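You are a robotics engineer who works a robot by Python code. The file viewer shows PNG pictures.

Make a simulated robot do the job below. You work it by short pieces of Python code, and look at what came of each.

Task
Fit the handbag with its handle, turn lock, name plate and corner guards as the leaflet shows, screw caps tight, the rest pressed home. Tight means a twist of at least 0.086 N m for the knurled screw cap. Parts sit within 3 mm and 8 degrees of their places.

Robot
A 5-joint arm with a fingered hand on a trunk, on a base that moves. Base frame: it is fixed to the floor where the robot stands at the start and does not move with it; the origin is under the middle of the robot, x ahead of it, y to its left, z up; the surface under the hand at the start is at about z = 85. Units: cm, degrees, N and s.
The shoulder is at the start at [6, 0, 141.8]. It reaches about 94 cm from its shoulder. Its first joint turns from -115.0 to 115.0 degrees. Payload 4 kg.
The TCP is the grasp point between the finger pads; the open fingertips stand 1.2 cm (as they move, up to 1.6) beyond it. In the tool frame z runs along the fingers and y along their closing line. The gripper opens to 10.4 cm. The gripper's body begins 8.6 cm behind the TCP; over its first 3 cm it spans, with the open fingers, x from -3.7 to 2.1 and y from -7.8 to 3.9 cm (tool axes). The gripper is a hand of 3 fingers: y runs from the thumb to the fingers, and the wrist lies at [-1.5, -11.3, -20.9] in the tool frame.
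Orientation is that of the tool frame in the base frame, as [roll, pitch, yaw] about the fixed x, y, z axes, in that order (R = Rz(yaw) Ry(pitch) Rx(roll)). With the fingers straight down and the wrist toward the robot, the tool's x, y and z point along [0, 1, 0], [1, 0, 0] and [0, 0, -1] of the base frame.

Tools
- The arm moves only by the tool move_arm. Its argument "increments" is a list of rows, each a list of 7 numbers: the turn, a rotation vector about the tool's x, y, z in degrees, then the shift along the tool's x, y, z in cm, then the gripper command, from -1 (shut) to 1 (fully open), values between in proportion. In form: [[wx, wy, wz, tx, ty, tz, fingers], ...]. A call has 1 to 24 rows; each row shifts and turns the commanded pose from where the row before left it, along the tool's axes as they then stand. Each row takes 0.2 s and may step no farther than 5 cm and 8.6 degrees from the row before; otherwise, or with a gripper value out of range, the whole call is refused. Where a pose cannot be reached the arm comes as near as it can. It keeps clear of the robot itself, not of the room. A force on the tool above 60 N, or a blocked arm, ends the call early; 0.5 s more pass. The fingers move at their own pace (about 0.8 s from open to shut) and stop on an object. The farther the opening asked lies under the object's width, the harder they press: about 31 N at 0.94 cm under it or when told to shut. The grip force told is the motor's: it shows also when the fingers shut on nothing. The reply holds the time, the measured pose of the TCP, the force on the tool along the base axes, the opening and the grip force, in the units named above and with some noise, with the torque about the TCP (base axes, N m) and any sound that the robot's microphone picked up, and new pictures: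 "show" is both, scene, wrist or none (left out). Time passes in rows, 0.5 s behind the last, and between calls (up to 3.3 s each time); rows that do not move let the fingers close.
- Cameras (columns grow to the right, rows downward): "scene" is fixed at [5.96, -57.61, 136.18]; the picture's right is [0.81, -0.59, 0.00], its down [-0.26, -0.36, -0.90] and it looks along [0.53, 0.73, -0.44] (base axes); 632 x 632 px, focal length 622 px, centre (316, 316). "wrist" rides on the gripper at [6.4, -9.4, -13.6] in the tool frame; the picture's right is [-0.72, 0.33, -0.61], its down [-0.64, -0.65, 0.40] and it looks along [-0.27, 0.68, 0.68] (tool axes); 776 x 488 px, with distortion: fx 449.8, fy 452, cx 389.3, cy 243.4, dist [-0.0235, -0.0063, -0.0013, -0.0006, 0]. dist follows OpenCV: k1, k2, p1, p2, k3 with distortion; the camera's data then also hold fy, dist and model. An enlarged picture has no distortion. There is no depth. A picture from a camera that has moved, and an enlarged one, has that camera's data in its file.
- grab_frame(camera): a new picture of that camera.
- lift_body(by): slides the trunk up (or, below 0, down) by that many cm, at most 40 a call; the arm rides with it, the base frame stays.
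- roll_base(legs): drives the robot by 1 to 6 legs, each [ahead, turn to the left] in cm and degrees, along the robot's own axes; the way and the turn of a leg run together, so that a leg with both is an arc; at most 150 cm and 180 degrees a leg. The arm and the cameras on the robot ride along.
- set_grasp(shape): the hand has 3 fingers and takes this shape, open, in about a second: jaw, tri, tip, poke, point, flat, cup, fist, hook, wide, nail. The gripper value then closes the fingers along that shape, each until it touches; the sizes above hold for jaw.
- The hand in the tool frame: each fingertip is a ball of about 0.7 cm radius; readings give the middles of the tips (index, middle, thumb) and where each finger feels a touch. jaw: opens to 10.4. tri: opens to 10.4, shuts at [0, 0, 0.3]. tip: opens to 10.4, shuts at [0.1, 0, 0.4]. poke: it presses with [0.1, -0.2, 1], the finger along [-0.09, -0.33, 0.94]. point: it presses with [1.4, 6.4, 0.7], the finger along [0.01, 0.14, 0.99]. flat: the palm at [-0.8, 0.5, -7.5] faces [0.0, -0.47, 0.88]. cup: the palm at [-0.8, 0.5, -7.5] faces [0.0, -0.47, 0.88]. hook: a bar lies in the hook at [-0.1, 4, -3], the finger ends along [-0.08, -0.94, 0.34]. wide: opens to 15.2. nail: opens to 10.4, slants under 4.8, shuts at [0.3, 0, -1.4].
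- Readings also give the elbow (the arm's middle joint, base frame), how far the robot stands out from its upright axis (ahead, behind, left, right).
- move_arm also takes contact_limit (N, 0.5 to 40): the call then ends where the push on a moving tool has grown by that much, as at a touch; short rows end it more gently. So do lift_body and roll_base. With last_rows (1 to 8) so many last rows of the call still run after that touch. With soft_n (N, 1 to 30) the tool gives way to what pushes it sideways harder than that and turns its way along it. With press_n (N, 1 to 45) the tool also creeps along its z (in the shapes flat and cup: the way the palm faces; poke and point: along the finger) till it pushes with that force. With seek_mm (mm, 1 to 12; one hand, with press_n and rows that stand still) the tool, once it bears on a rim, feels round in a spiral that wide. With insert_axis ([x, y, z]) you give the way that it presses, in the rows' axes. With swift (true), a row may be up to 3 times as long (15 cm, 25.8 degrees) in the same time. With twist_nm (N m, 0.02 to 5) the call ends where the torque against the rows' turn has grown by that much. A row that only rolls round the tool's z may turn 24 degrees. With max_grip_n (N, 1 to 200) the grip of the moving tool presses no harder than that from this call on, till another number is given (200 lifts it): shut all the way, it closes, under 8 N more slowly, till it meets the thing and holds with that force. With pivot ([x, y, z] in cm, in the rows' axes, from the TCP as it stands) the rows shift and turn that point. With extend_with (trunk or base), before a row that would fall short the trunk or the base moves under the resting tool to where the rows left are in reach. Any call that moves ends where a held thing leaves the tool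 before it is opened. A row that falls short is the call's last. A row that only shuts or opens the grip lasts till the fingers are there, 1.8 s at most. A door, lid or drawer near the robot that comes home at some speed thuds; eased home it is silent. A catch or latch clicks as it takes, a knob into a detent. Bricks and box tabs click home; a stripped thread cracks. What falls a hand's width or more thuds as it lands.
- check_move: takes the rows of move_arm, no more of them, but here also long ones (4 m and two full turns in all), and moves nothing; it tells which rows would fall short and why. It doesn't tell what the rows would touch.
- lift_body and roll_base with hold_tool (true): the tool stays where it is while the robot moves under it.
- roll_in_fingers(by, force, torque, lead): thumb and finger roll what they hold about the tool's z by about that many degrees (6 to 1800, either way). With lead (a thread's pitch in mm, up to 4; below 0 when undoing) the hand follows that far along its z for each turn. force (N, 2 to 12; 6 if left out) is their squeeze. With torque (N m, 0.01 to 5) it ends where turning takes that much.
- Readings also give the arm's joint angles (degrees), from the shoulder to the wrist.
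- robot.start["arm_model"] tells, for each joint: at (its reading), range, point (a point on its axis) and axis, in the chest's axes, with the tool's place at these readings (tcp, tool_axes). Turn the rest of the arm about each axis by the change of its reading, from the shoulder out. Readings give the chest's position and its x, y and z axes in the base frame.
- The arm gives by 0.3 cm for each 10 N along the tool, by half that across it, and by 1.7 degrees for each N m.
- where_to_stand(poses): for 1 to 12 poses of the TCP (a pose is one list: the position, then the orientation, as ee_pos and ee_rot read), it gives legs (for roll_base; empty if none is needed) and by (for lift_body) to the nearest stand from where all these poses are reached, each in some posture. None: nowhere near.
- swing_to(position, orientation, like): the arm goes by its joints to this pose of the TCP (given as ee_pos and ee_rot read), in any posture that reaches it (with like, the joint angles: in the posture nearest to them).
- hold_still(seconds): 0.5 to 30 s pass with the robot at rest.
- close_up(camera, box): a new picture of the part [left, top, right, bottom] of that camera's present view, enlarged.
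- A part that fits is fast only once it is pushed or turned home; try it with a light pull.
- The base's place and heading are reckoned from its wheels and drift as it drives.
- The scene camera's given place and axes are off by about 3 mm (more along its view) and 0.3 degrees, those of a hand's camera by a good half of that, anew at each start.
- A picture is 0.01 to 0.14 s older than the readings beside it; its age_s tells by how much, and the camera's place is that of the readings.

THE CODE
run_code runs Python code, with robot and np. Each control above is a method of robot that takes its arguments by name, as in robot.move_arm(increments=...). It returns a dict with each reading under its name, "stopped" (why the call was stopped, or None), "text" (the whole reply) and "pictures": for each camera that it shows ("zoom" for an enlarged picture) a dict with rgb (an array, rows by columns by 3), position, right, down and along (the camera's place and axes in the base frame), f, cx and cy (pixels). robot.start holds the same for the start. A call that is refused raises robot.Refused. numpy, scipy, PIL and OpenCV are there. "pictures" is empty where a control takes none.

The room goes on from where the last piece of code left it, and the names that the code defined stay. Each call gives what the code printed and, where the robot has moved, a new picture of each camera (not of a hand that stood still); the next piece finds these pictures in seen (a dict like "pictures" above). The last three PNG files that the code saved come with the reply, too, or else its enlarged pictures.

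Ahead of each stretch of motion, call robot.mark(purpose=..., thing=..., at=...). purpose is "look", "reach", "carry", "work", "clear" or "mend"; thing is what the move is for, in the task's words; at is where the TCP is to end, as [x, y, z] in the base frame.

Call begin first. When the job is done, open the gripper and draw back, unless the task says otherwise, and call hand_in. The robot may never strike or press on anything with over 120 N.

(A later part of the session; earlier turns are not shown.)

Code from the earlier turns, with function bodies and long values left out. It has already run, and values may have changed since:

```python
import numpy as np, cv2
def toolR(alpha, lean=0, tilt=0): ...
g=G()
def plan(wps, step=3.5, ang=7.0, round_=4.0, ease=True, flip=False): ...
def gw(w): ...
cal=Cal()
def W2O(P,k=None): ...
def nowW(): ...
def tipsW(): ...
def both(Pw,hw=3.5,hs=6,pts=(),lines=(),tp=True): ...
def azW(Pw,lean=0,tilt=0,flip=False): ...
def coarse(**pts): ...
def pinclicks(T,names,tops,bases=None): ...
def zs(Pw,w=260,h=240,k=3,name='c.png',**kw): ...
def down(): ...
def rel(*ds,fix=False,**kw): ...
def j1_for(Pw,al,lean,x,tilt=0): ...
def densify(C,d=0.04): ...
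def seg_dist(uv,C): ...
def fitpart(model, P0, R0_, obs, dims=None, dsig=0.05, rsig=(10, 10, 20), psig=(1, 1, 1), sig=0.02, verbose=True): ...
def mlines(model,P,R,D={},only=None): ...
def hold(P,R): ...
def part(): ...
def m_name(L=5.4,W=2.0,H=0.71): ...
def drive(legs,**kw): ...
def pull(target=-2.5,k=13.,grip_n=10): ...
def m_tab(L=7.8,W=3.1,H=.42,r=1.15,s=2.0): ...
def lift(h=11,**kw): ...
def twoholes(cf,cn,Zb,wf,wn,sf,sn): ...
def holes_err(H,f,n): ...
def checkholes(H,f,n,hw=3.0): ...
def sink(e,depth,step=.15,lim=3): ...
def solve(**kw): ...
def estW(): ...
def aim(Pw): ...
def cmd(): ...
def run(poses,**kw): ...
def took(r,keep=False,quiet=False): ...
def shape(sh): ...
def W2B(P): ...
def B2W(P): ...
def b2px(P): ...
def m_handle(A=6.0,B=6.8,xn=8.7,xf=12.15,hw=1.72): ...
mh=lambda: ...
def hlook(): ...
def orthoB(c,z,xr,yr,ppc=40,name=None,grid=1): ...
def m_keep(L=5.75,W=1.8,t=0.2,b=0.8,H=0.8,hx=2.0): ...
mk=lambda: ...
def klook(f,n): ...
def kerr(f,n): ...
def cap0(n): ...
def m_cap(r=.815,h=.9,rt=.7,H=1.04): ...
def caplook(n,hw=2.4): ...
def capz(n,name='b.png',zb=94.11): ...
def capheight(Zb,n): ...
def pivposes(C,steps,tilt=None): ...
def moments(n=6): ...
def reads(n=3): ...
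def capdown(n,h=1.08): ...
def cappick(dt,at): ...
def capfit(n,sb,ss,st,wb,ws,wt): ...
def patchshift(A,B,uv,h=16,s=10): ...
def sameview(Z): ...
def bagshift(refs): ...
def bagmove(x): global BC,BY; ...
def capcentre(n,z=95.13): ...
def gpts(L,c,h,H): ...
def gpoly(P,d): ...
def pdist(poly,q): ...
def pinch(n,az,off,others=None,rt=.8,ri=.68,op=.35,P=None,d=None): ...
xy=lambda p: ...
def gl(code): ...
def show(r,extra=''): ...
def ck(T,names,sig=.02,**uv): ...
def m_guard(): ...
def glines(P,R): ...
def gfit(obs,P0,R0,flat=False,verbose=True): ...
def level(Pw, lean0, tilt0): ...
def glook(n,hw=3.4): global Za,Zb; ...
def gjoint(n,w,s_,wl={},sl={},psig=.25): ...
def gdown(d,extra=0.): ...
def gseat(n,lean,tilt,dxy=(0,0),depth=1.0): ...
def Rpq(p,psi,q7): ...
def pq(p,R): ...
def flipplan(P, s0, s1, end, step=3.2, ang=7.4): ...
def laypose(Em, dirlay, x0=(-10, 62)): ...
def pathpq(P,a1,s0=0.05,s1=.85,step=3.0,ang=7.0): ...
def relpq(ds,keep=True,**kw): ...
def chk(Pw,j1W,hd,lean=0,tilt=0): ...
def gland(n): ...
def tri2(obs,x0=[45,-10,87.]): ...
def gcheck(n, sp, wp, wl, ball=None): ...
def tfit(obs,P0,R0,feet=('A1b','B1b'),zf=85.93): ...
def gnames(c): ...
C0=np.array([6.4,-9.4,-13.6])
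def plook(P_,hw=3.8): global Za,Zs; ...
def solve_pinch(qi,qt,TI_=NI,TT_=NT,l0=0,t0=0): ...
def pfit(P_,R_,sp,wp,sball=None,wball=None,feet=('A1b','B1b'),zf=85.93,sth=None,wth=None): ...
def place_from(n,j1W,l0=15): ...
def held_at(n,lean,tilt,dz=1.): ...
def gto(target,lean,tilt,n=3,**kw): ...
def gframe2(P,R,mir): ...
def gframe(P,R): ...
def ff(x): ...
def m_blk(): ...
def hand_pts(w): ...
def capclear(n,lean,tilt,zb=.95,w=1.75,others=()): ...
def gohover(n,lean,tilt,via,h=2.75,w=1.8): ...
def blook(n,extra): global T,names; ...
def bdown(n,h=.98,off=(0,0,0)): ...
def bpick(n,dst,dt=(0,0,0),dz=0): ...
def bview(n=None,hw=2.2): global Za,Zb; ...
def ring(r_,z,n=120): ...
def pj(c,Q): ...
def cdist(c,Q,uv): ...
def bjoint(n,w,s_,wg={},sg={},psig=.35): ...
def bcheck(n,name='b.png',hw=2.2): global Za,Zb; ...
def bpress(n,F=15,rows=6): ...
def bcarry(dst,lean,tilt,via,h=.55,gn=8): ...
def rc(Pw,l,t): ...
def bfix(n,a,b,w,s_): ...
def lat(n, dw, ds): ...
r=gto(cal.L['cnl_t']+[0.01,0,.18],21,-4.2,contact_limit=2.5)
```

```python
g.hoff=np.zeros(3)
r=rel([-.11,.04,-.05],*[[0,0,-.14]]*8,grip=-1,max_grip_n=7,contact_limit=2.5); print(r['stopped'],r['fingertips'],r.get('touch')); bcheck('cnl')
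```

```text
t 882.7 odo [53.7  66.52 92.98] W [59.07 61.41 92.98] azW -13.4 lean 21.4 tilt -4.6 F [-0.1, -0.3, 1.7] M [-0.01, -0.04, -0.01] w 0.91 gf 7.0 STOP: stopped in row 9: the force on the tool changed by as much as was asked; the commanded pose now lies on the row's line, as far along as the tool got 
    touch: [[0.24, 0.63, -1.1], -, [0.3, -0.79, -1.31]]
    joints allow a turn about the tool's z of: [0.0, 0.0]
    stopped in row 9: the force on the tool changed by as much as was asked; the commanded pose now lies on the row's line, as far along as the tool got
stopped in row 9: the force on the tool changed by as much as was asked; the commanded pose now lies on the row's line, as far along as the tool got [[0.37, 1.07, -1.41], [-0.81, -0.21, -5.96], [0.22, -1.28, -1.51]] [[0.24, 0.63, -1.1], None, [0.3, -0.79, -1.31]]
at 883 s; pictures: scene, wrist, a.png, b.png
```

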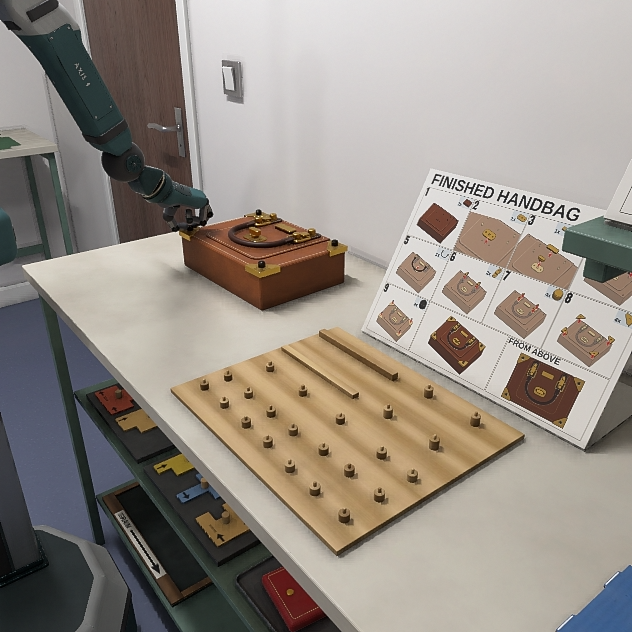

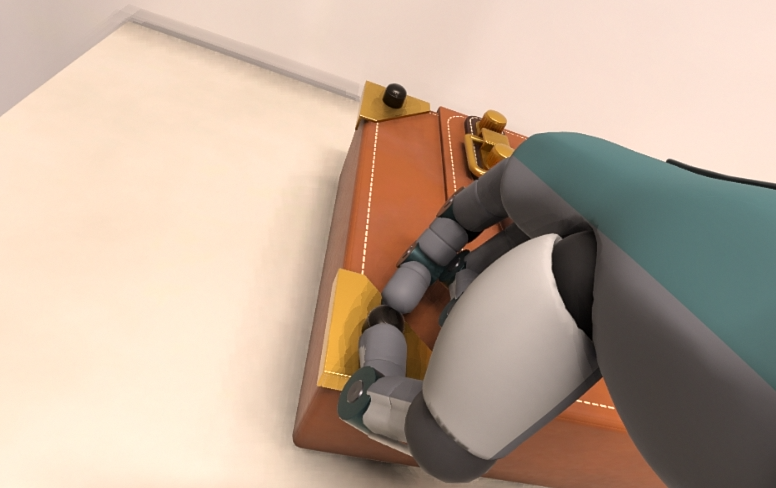

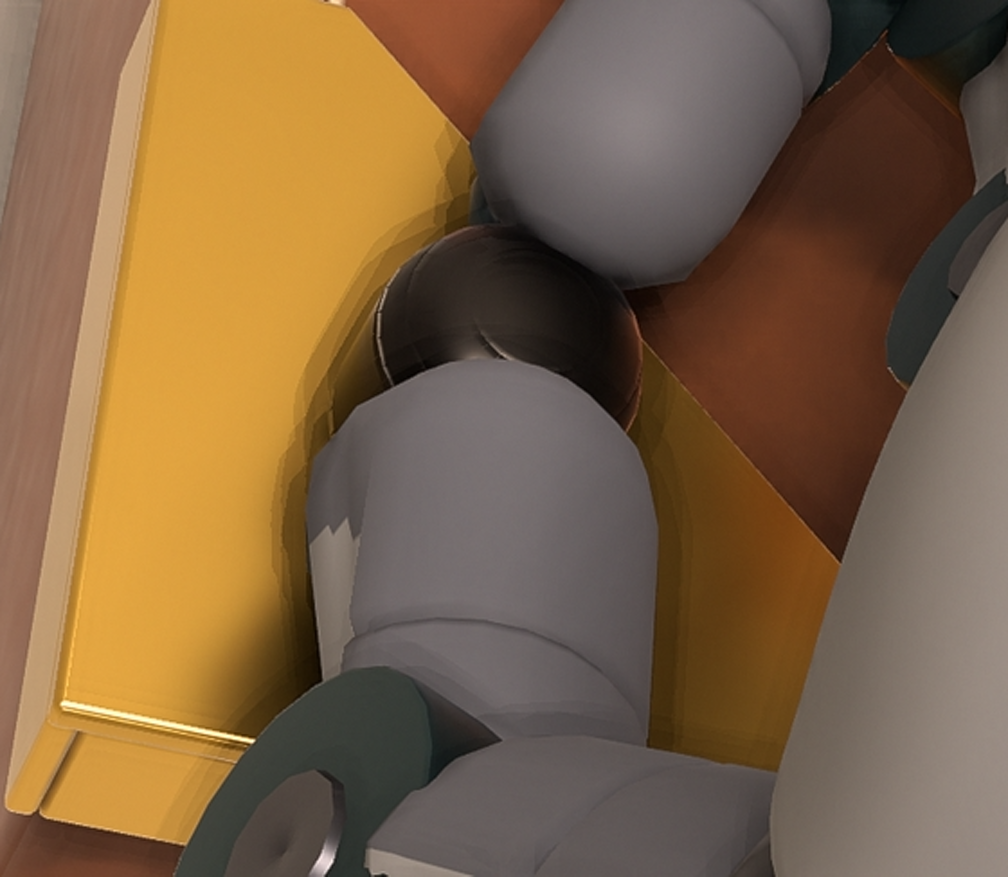

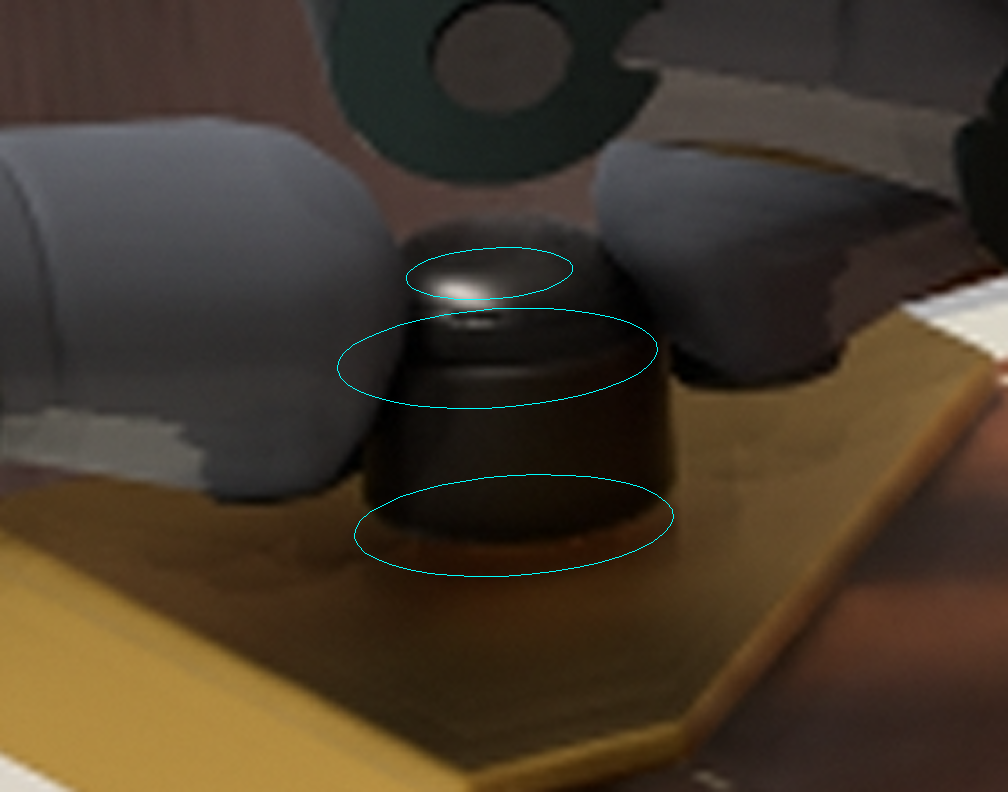

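```python
robot.mark(purpose='work',thing='push-on cap',at=[float(v) for v in W2O(nowW()[0]-[0,0,.2])])
bpress('cnl',rows=5)
```

```text
t 883.9 odo [53.83 66.68 92.84] W [59.22 61.56 92.84] azW -13.2 lean 21.3 tilt -4.8 F [-2.7, 3.7, 13.6] M [-0.08, 0.02, 0.06] w 0.91 gf 19.7  
    mean force: [-1.55, 0.8, 9.87]
    touch: [[-0.08, 0.61, -0.86], -, [-0.12, -0.69, -0.89]]
    joints allow a turn about the tool's z of: [0.0, 0.0]
    heard: snap
[[0.3, 1.07, -1.33], [-0.81, -0.21, -5.96], [0.25, -1.3, -1.59]] [[-0.08, 0.61, -0.86], None, [-0.12, -0.69, -0.89]]
['heard: snap']
at 884 s; pictures: scene, wrist, a.png, b.png
```

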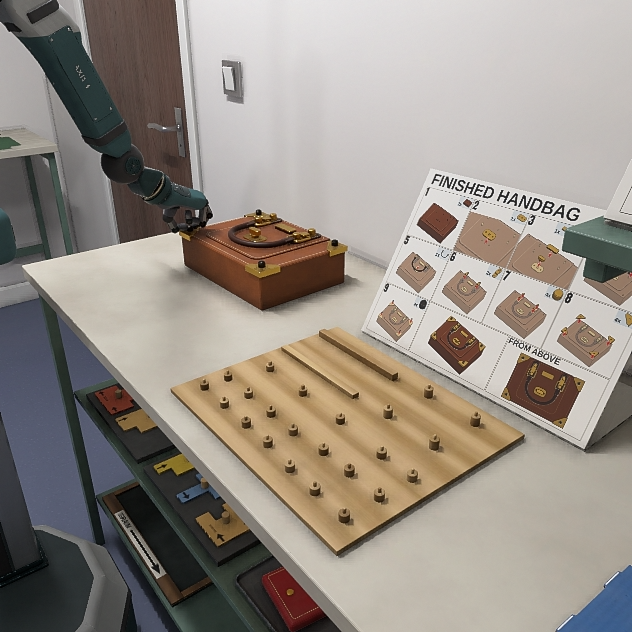

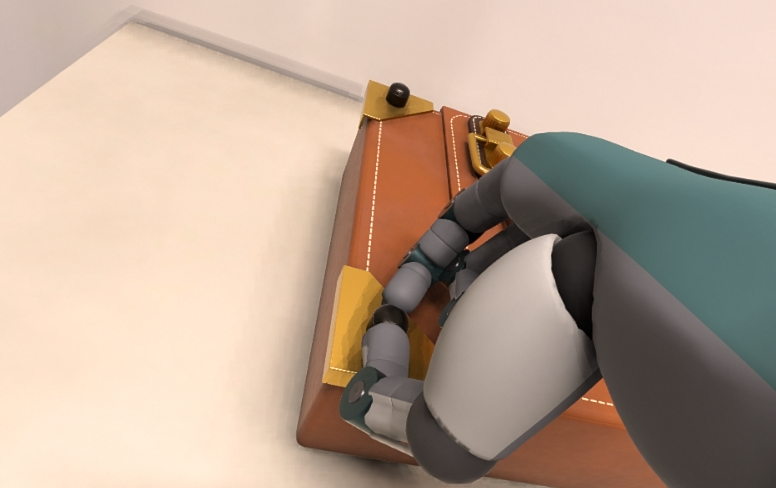

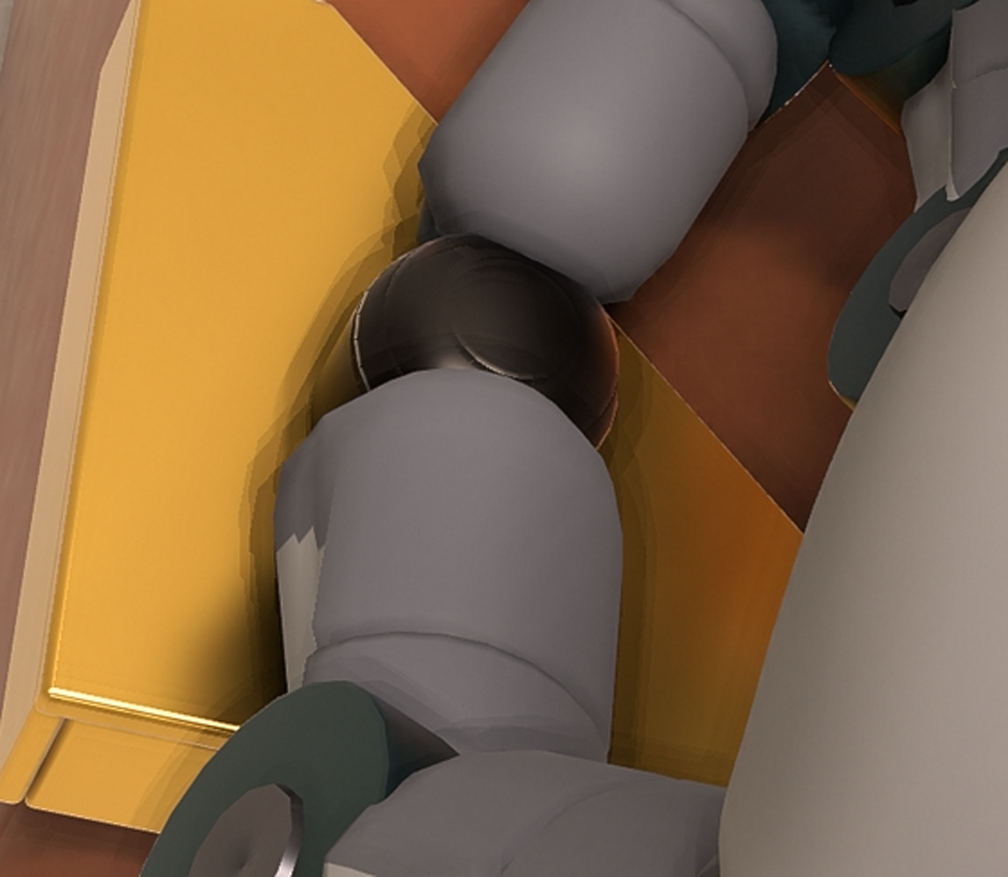

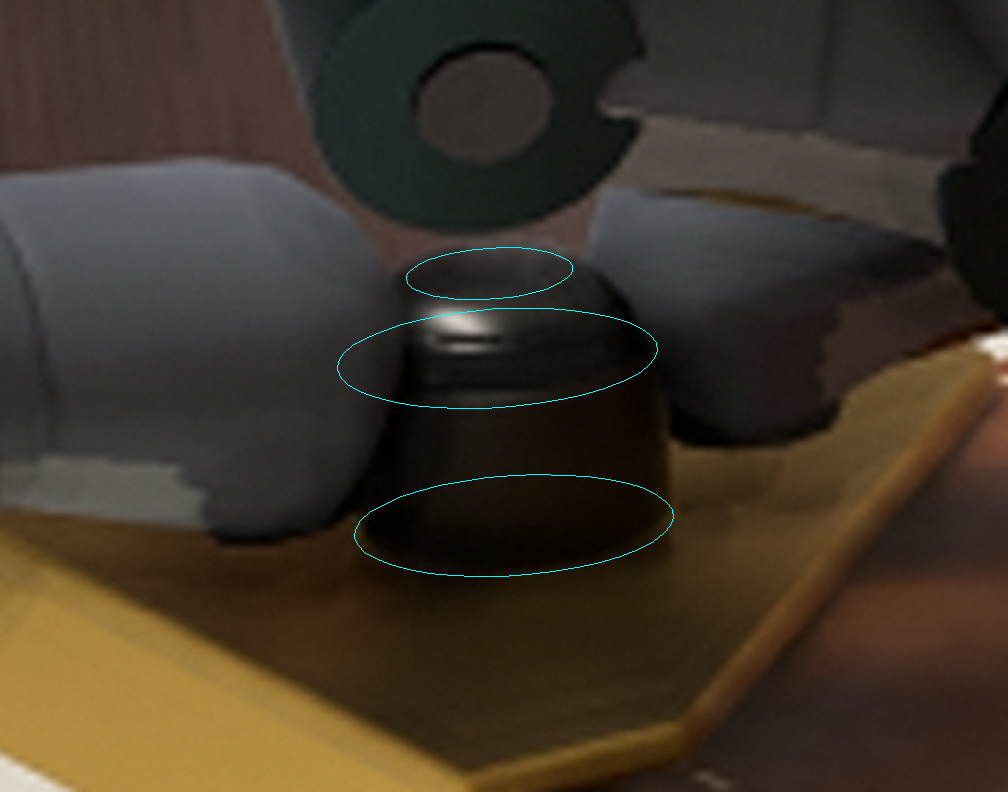

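```python
print(pull(target=-2.0,k=18.,grip_n=10)); bcheck('cnl')
```

```text
t 885.1 odo [53.76 66.45 92.91] W [59.13 61.34 92.91] azW -13.5 lean 21.2 tilt -4.6 F [0.8, 4.0, -2.1] M [-0.02, -0.03, 0.0] w 0.71 gf 10.4  
    mean force: [-0.17, 2.56, -0.83]
    touch: [[0.08, 0.48, -0.99], -, [0.25, -0.86, -1.16]]
    joints allow a turn about the tool's z of: [0.0, 0.0]
t 885.8 odo [53.76 66.45 92.92] W [59.13 61.34 92.92] azW -13.5 lean 21.2 tilt -4.6 F [0.7, 3.1, -1.0] M [-0.02, 0.0, 0.02] w 0.70 gf 10.2  
    mean force: [0.3, 2.88, -1.11]
    touch: [[0.1, 0.53, -0.97], -, [0.37, -0.84, -1.26]]
    joints allow a turn about the tool's z of: [0.0, 0.0]
True
at 886 s; pictures: scene, wrist, a.png, b.png
```

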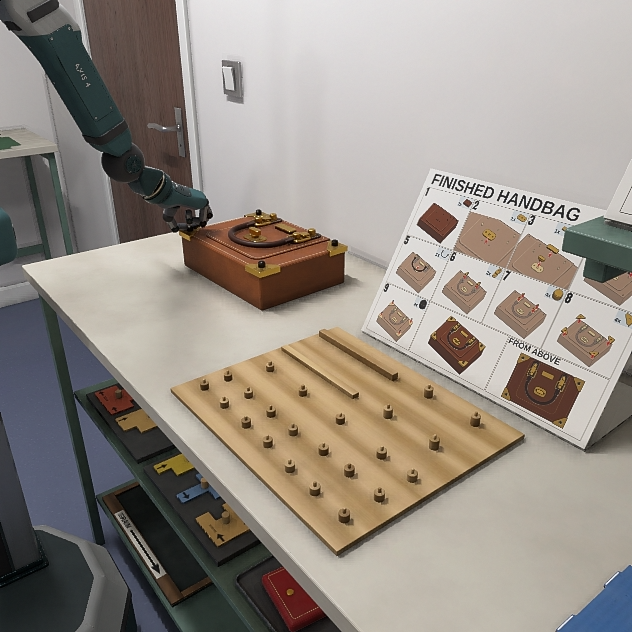

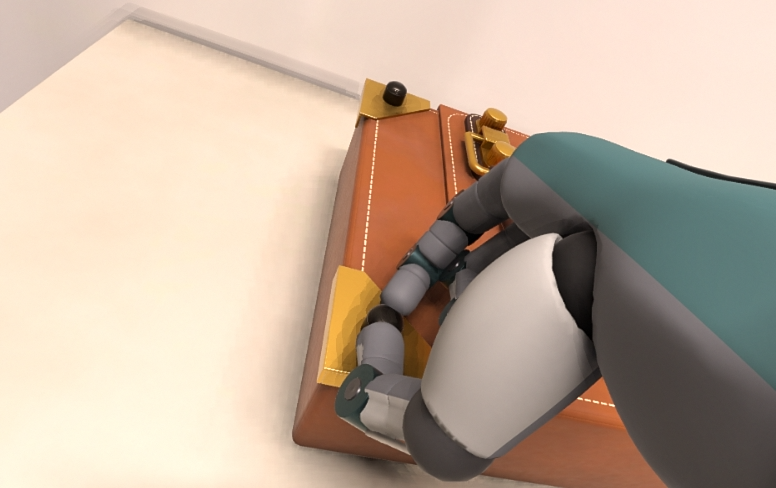

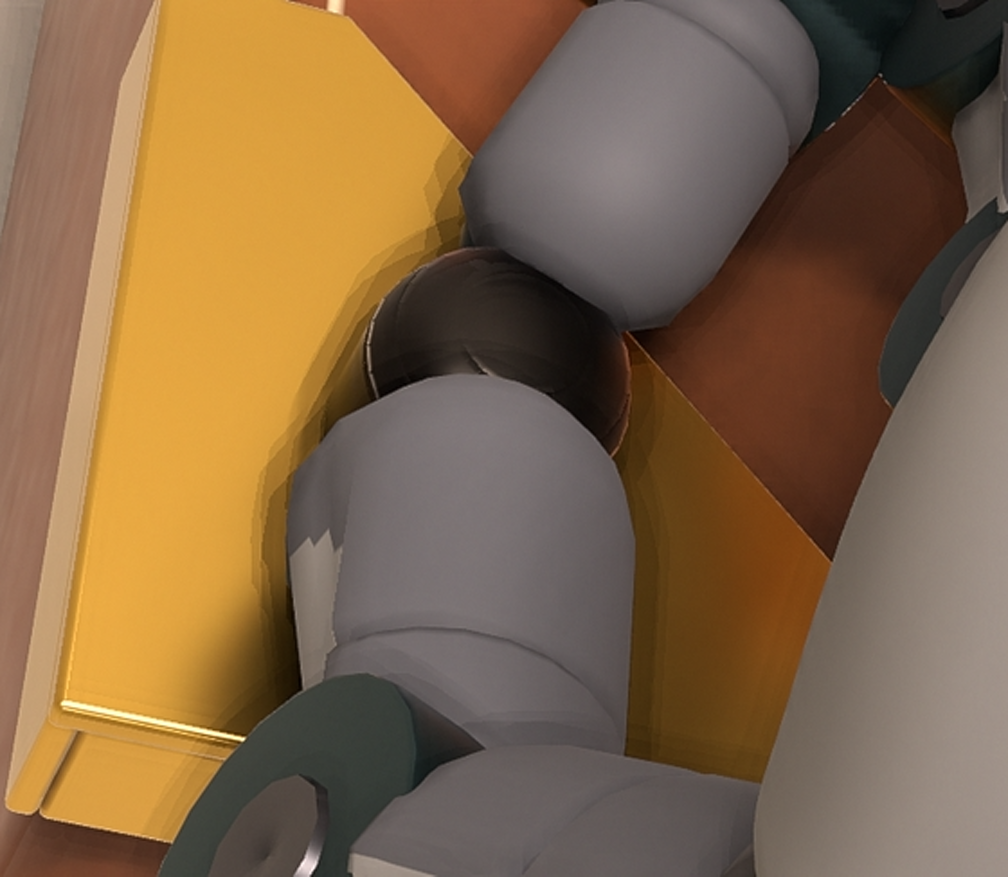

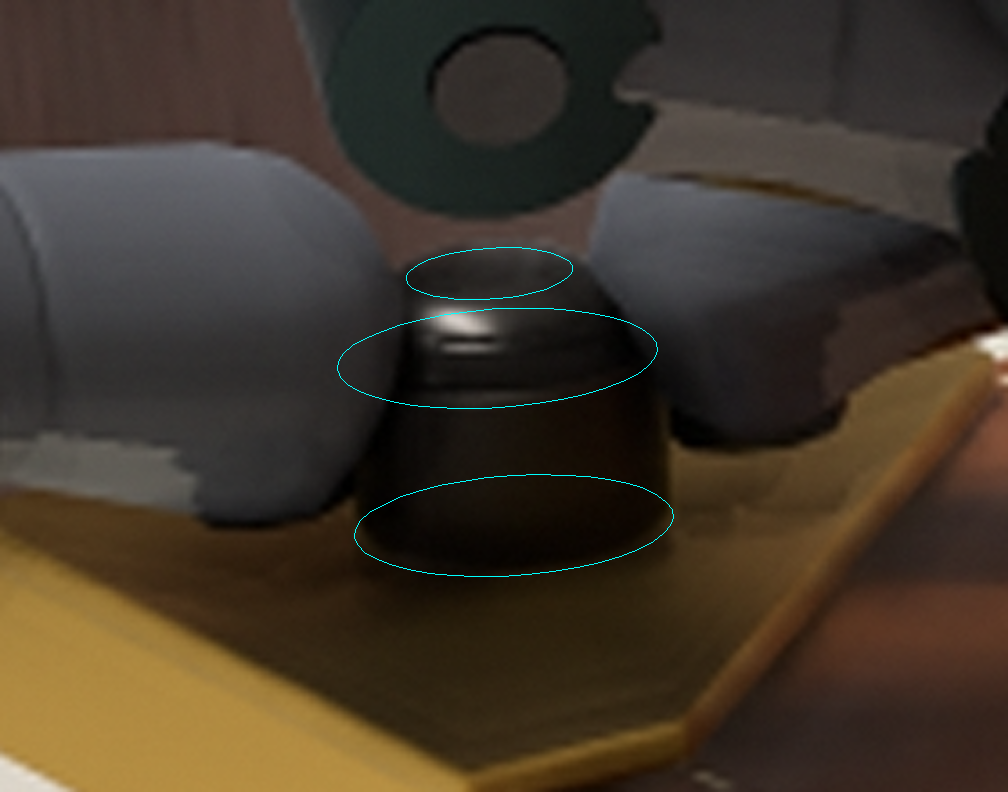

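```python
def wpix(p,l,t,Ps):
    R=toolR(azW(np.array(p,float),l,t),l,t); c=np.array(p)+R@C0
    ax=np.array([[-0.72,0.33,-0.61],[-0.64,-0.65,0.40],[-0.27,0.68,0.68]])
    q=(np.array(Ps)-c)@R@ax.T; return np.round(np.c_[389+450*q[:,0]/q[:,2],243+450*q[:,1]/q[:,2]]).astype(int).tolist()
Ps=[cal.L[k+'_t'] for k in ('cfl','cfr','cnr','cnl')]
for p in ([50,55,108],[52,45,108],[54,40,108],[56,36,110],[52,36,108],[56,40,114]):
    for l in (0,10): print(p,l,wpix(p,l,-2,Ps))
```

```text
[50, 55, 108] 0 [[350, 137], [522, 312], [492, 462], [246, 246]]
[50, 55, 108] 10 [[308, 129], [524, 251], [531, 403], [236, 270]]
[52, 45, 108] 0 [[196, 33], [429, 216], [397, 369], [45, 162]]
[52, 45, 108] 10 [[121, 70], [408, 185], [416, 344], [12, 248]]
[54, 40, 108] 0 [[79, -18], [373, 182], [335, 349], [-131, 136]]
[54, 40, 108] 10 [[-13, 54], [344, 168], [352, 343], [-170, 276]]
[56, 36, 110] 0 [[-45, -32], [310, 174], [262, 355], [-325, 154]]
[56, 36, 110] 10 [[-143, 76], [280, 178], [283, 369], [-352, 350]]
[52, 36, 108] 0 [[-15, -83], [327, 132], [290, 295], [-257, 74]]
[52, 36, 108] 10 [[-132, 15], [283, 131], [293, 305], [-318, 253]]
[56, 40, 114] 0 [[53, 54], [335, 226], [287, 393], [-148, 222]]
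[56, 40, 114] 10 [[-12, 133], [320, 220], [319, 395], [-152, 359]]
at 886 s; pictures: none, as the robot has not moved
```

```python
p=nowW()[0]; tg=np.array([50,43.5,109.])
robot.mark(purpose='clear',thing='handbag',at=[float(v) for v in W2O(tg)])
r=rel([0,0,0],[0,0,0],grip=gw(1.8),max_grip_n=200); print(r['fingertips'],r.get('touch'))
poses=plan([(aim(p+[0,0,4.5]),g.lean,g.tilt),(aim(tg),0,-2)],flip=False,round_=3.)
n=len(poses); print(n); gr=[g.grip]*4+[1]*(n-4)
r=run(poses,grip=gr); g.lean,g.tilt=0.,-2.
a,b=both(np.array([68.2,48.4,93.5]),13,15)
```

```text
t 887.1 odo [53.73 66.39 93.04] W [59.09 61.28 93.04] azW -13.3 lean 21.3 tilt -4.5 F [-0.4, -0.5, 0.1] M [0.01, -0.01, -0.03] w 1.86 gf 0.0  
    mean force: [0.38, 0.98, -0.18]
    joints allow a turn about the tool's z of: [0.0, 0.0]
[[0.29, 1.78, -1.38], [-0.91, -0.36, -4.99], [0.28, -1.71, -1.48]] None
10
t 889.7 odo [ 46.43  47.99 108.98] W [ 50.22  43.59 108.98] azW -6.5 lean -0.1 tilt -1.9 F [-0.1, 0.3, -0.4] M [-0.01, 0.01, 0.04] w 9.56 gf 0.0  
    joints allow a turn about the tool's z of: [0.0, 0.0]
at 890 s; pictures: scene, wrist, a.png, b.png
```

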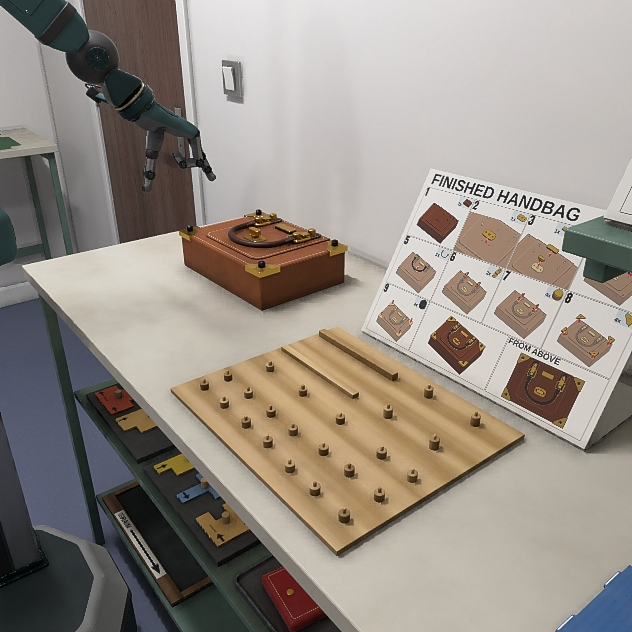

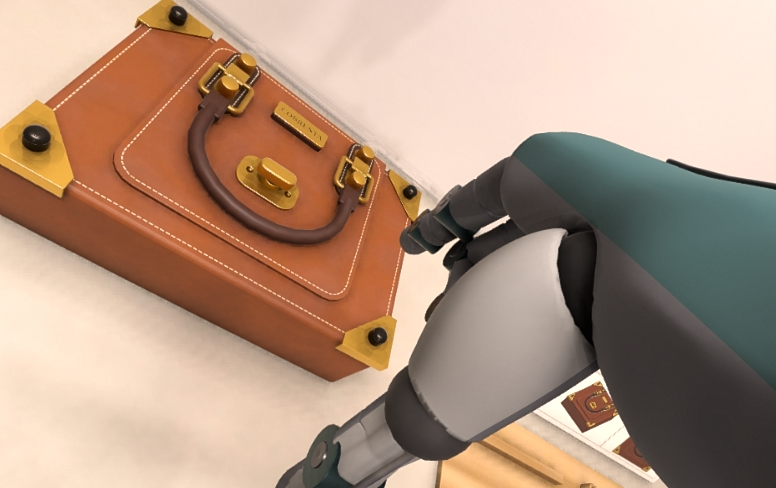

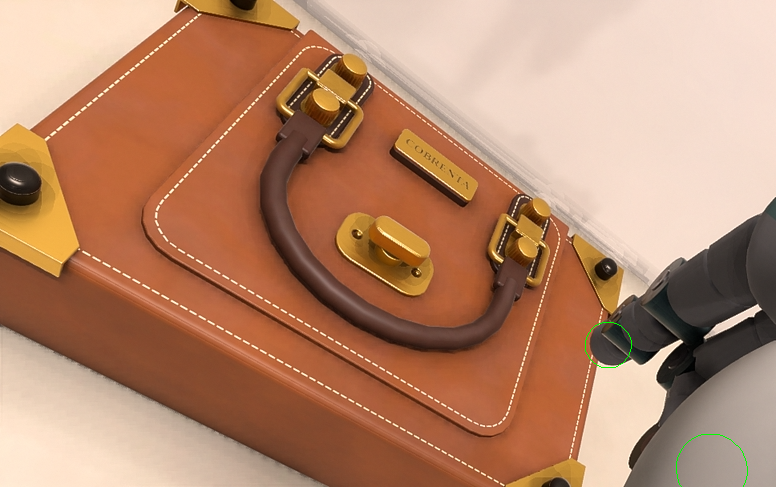

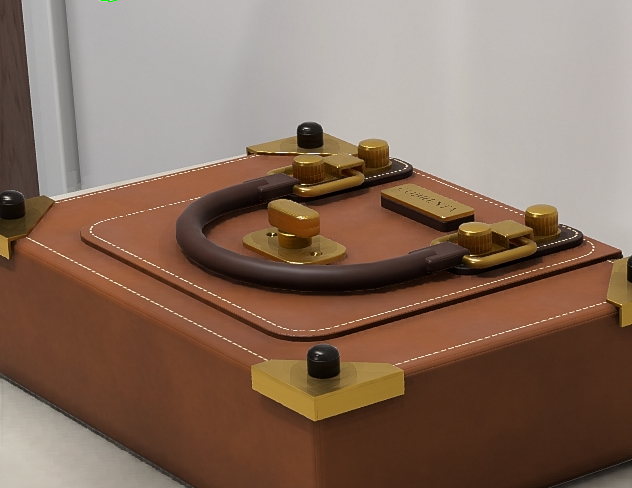

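```python
from PIL import Image
z1=robot.close_up(camera='scene',box=[490,335,600,445])['pictures']['zoom']['rgb']
z2=robot.close_up(camera='scene',box=[365,165,625,425])['pictures']['zoom']['rgb']
z3=robot.close_up(camera='wrist',box=[170,30,400,260])['pictures']['zoom']['rgb']
s0=robot.start['pictures']['scene']['rgb']; s1=robot.grab_frame(camera='scene')['pictures']['scene']['rgb']
Image.fromarray(np.hstack([z1,z2]).astype('uint8')).save('a.png'); Image.fromarray(z3.astype('uint8')).save('b.png'); Image.fromarray(np.hstack([s0,s1]).astype('uint8')).save('c.png')
```

```text
at 893 s; pictures: a.png, b.png, c.png
```

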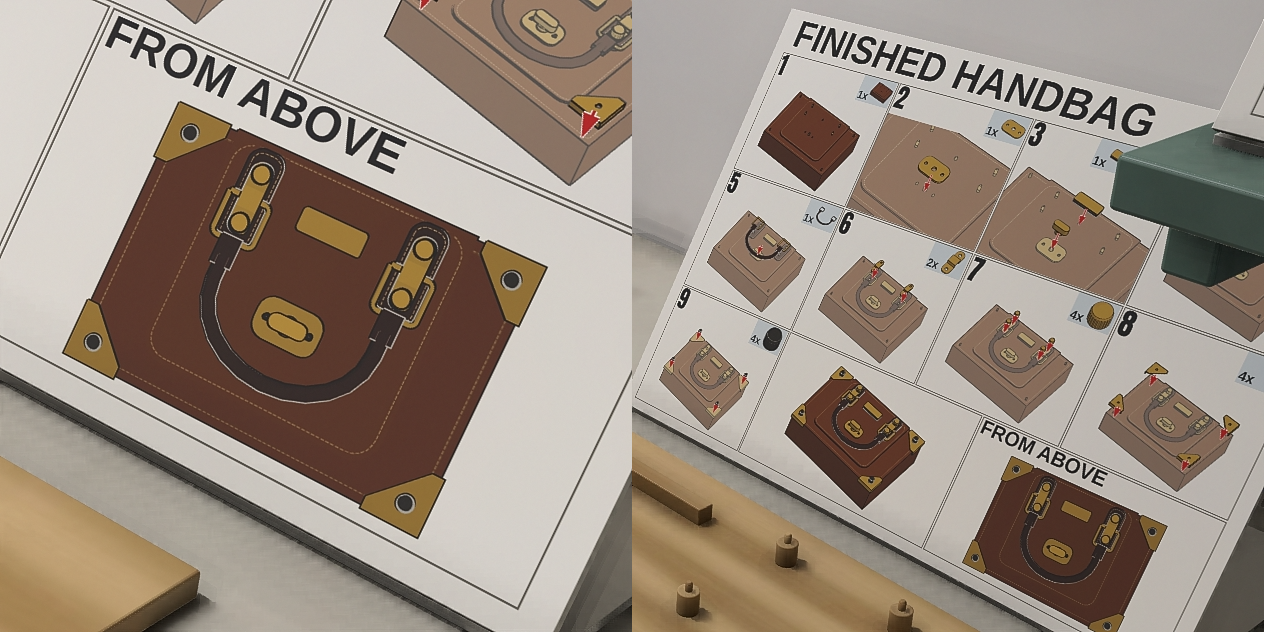

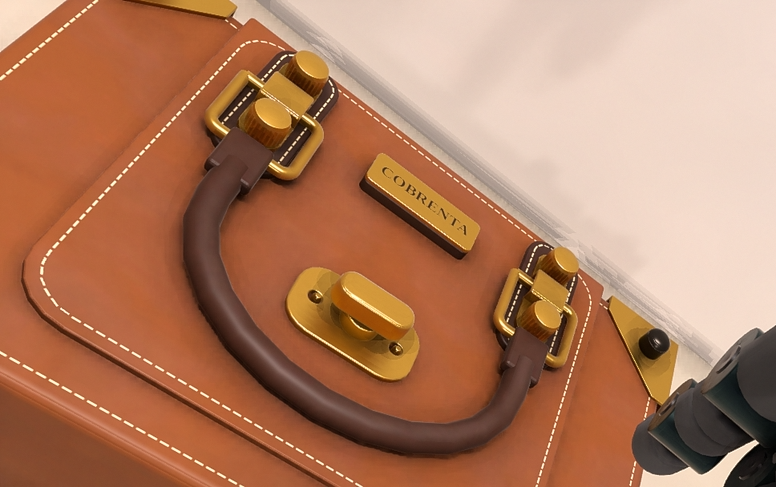

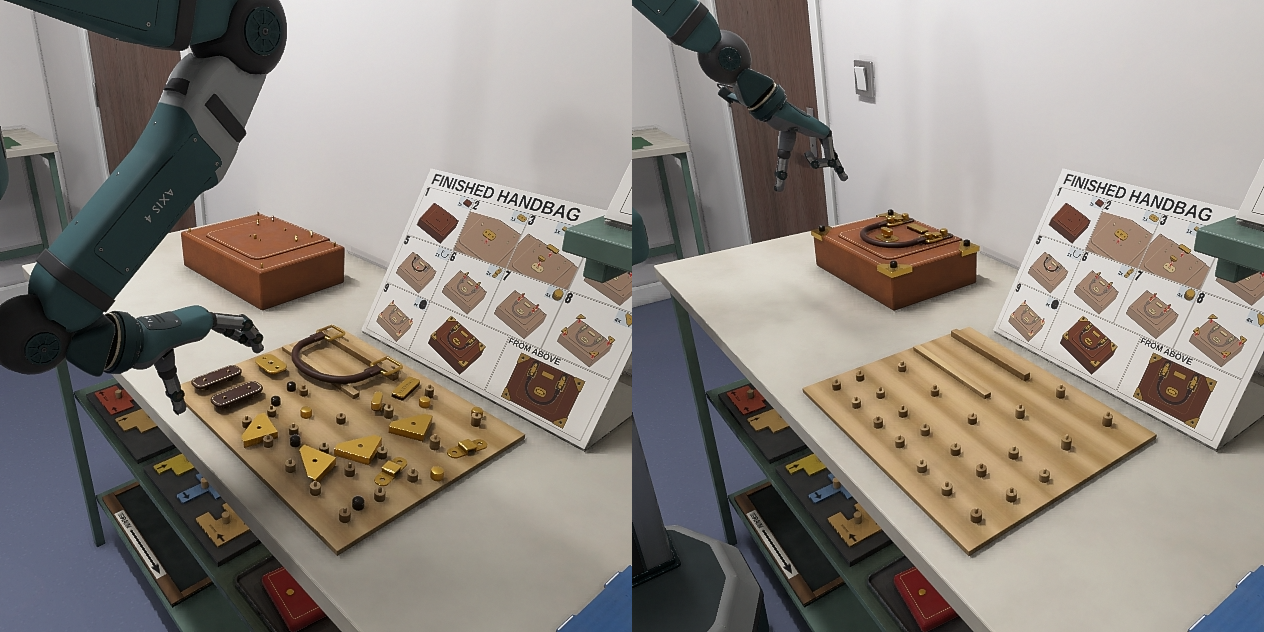

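Request:
hand_in()

```text
Handed in.
```

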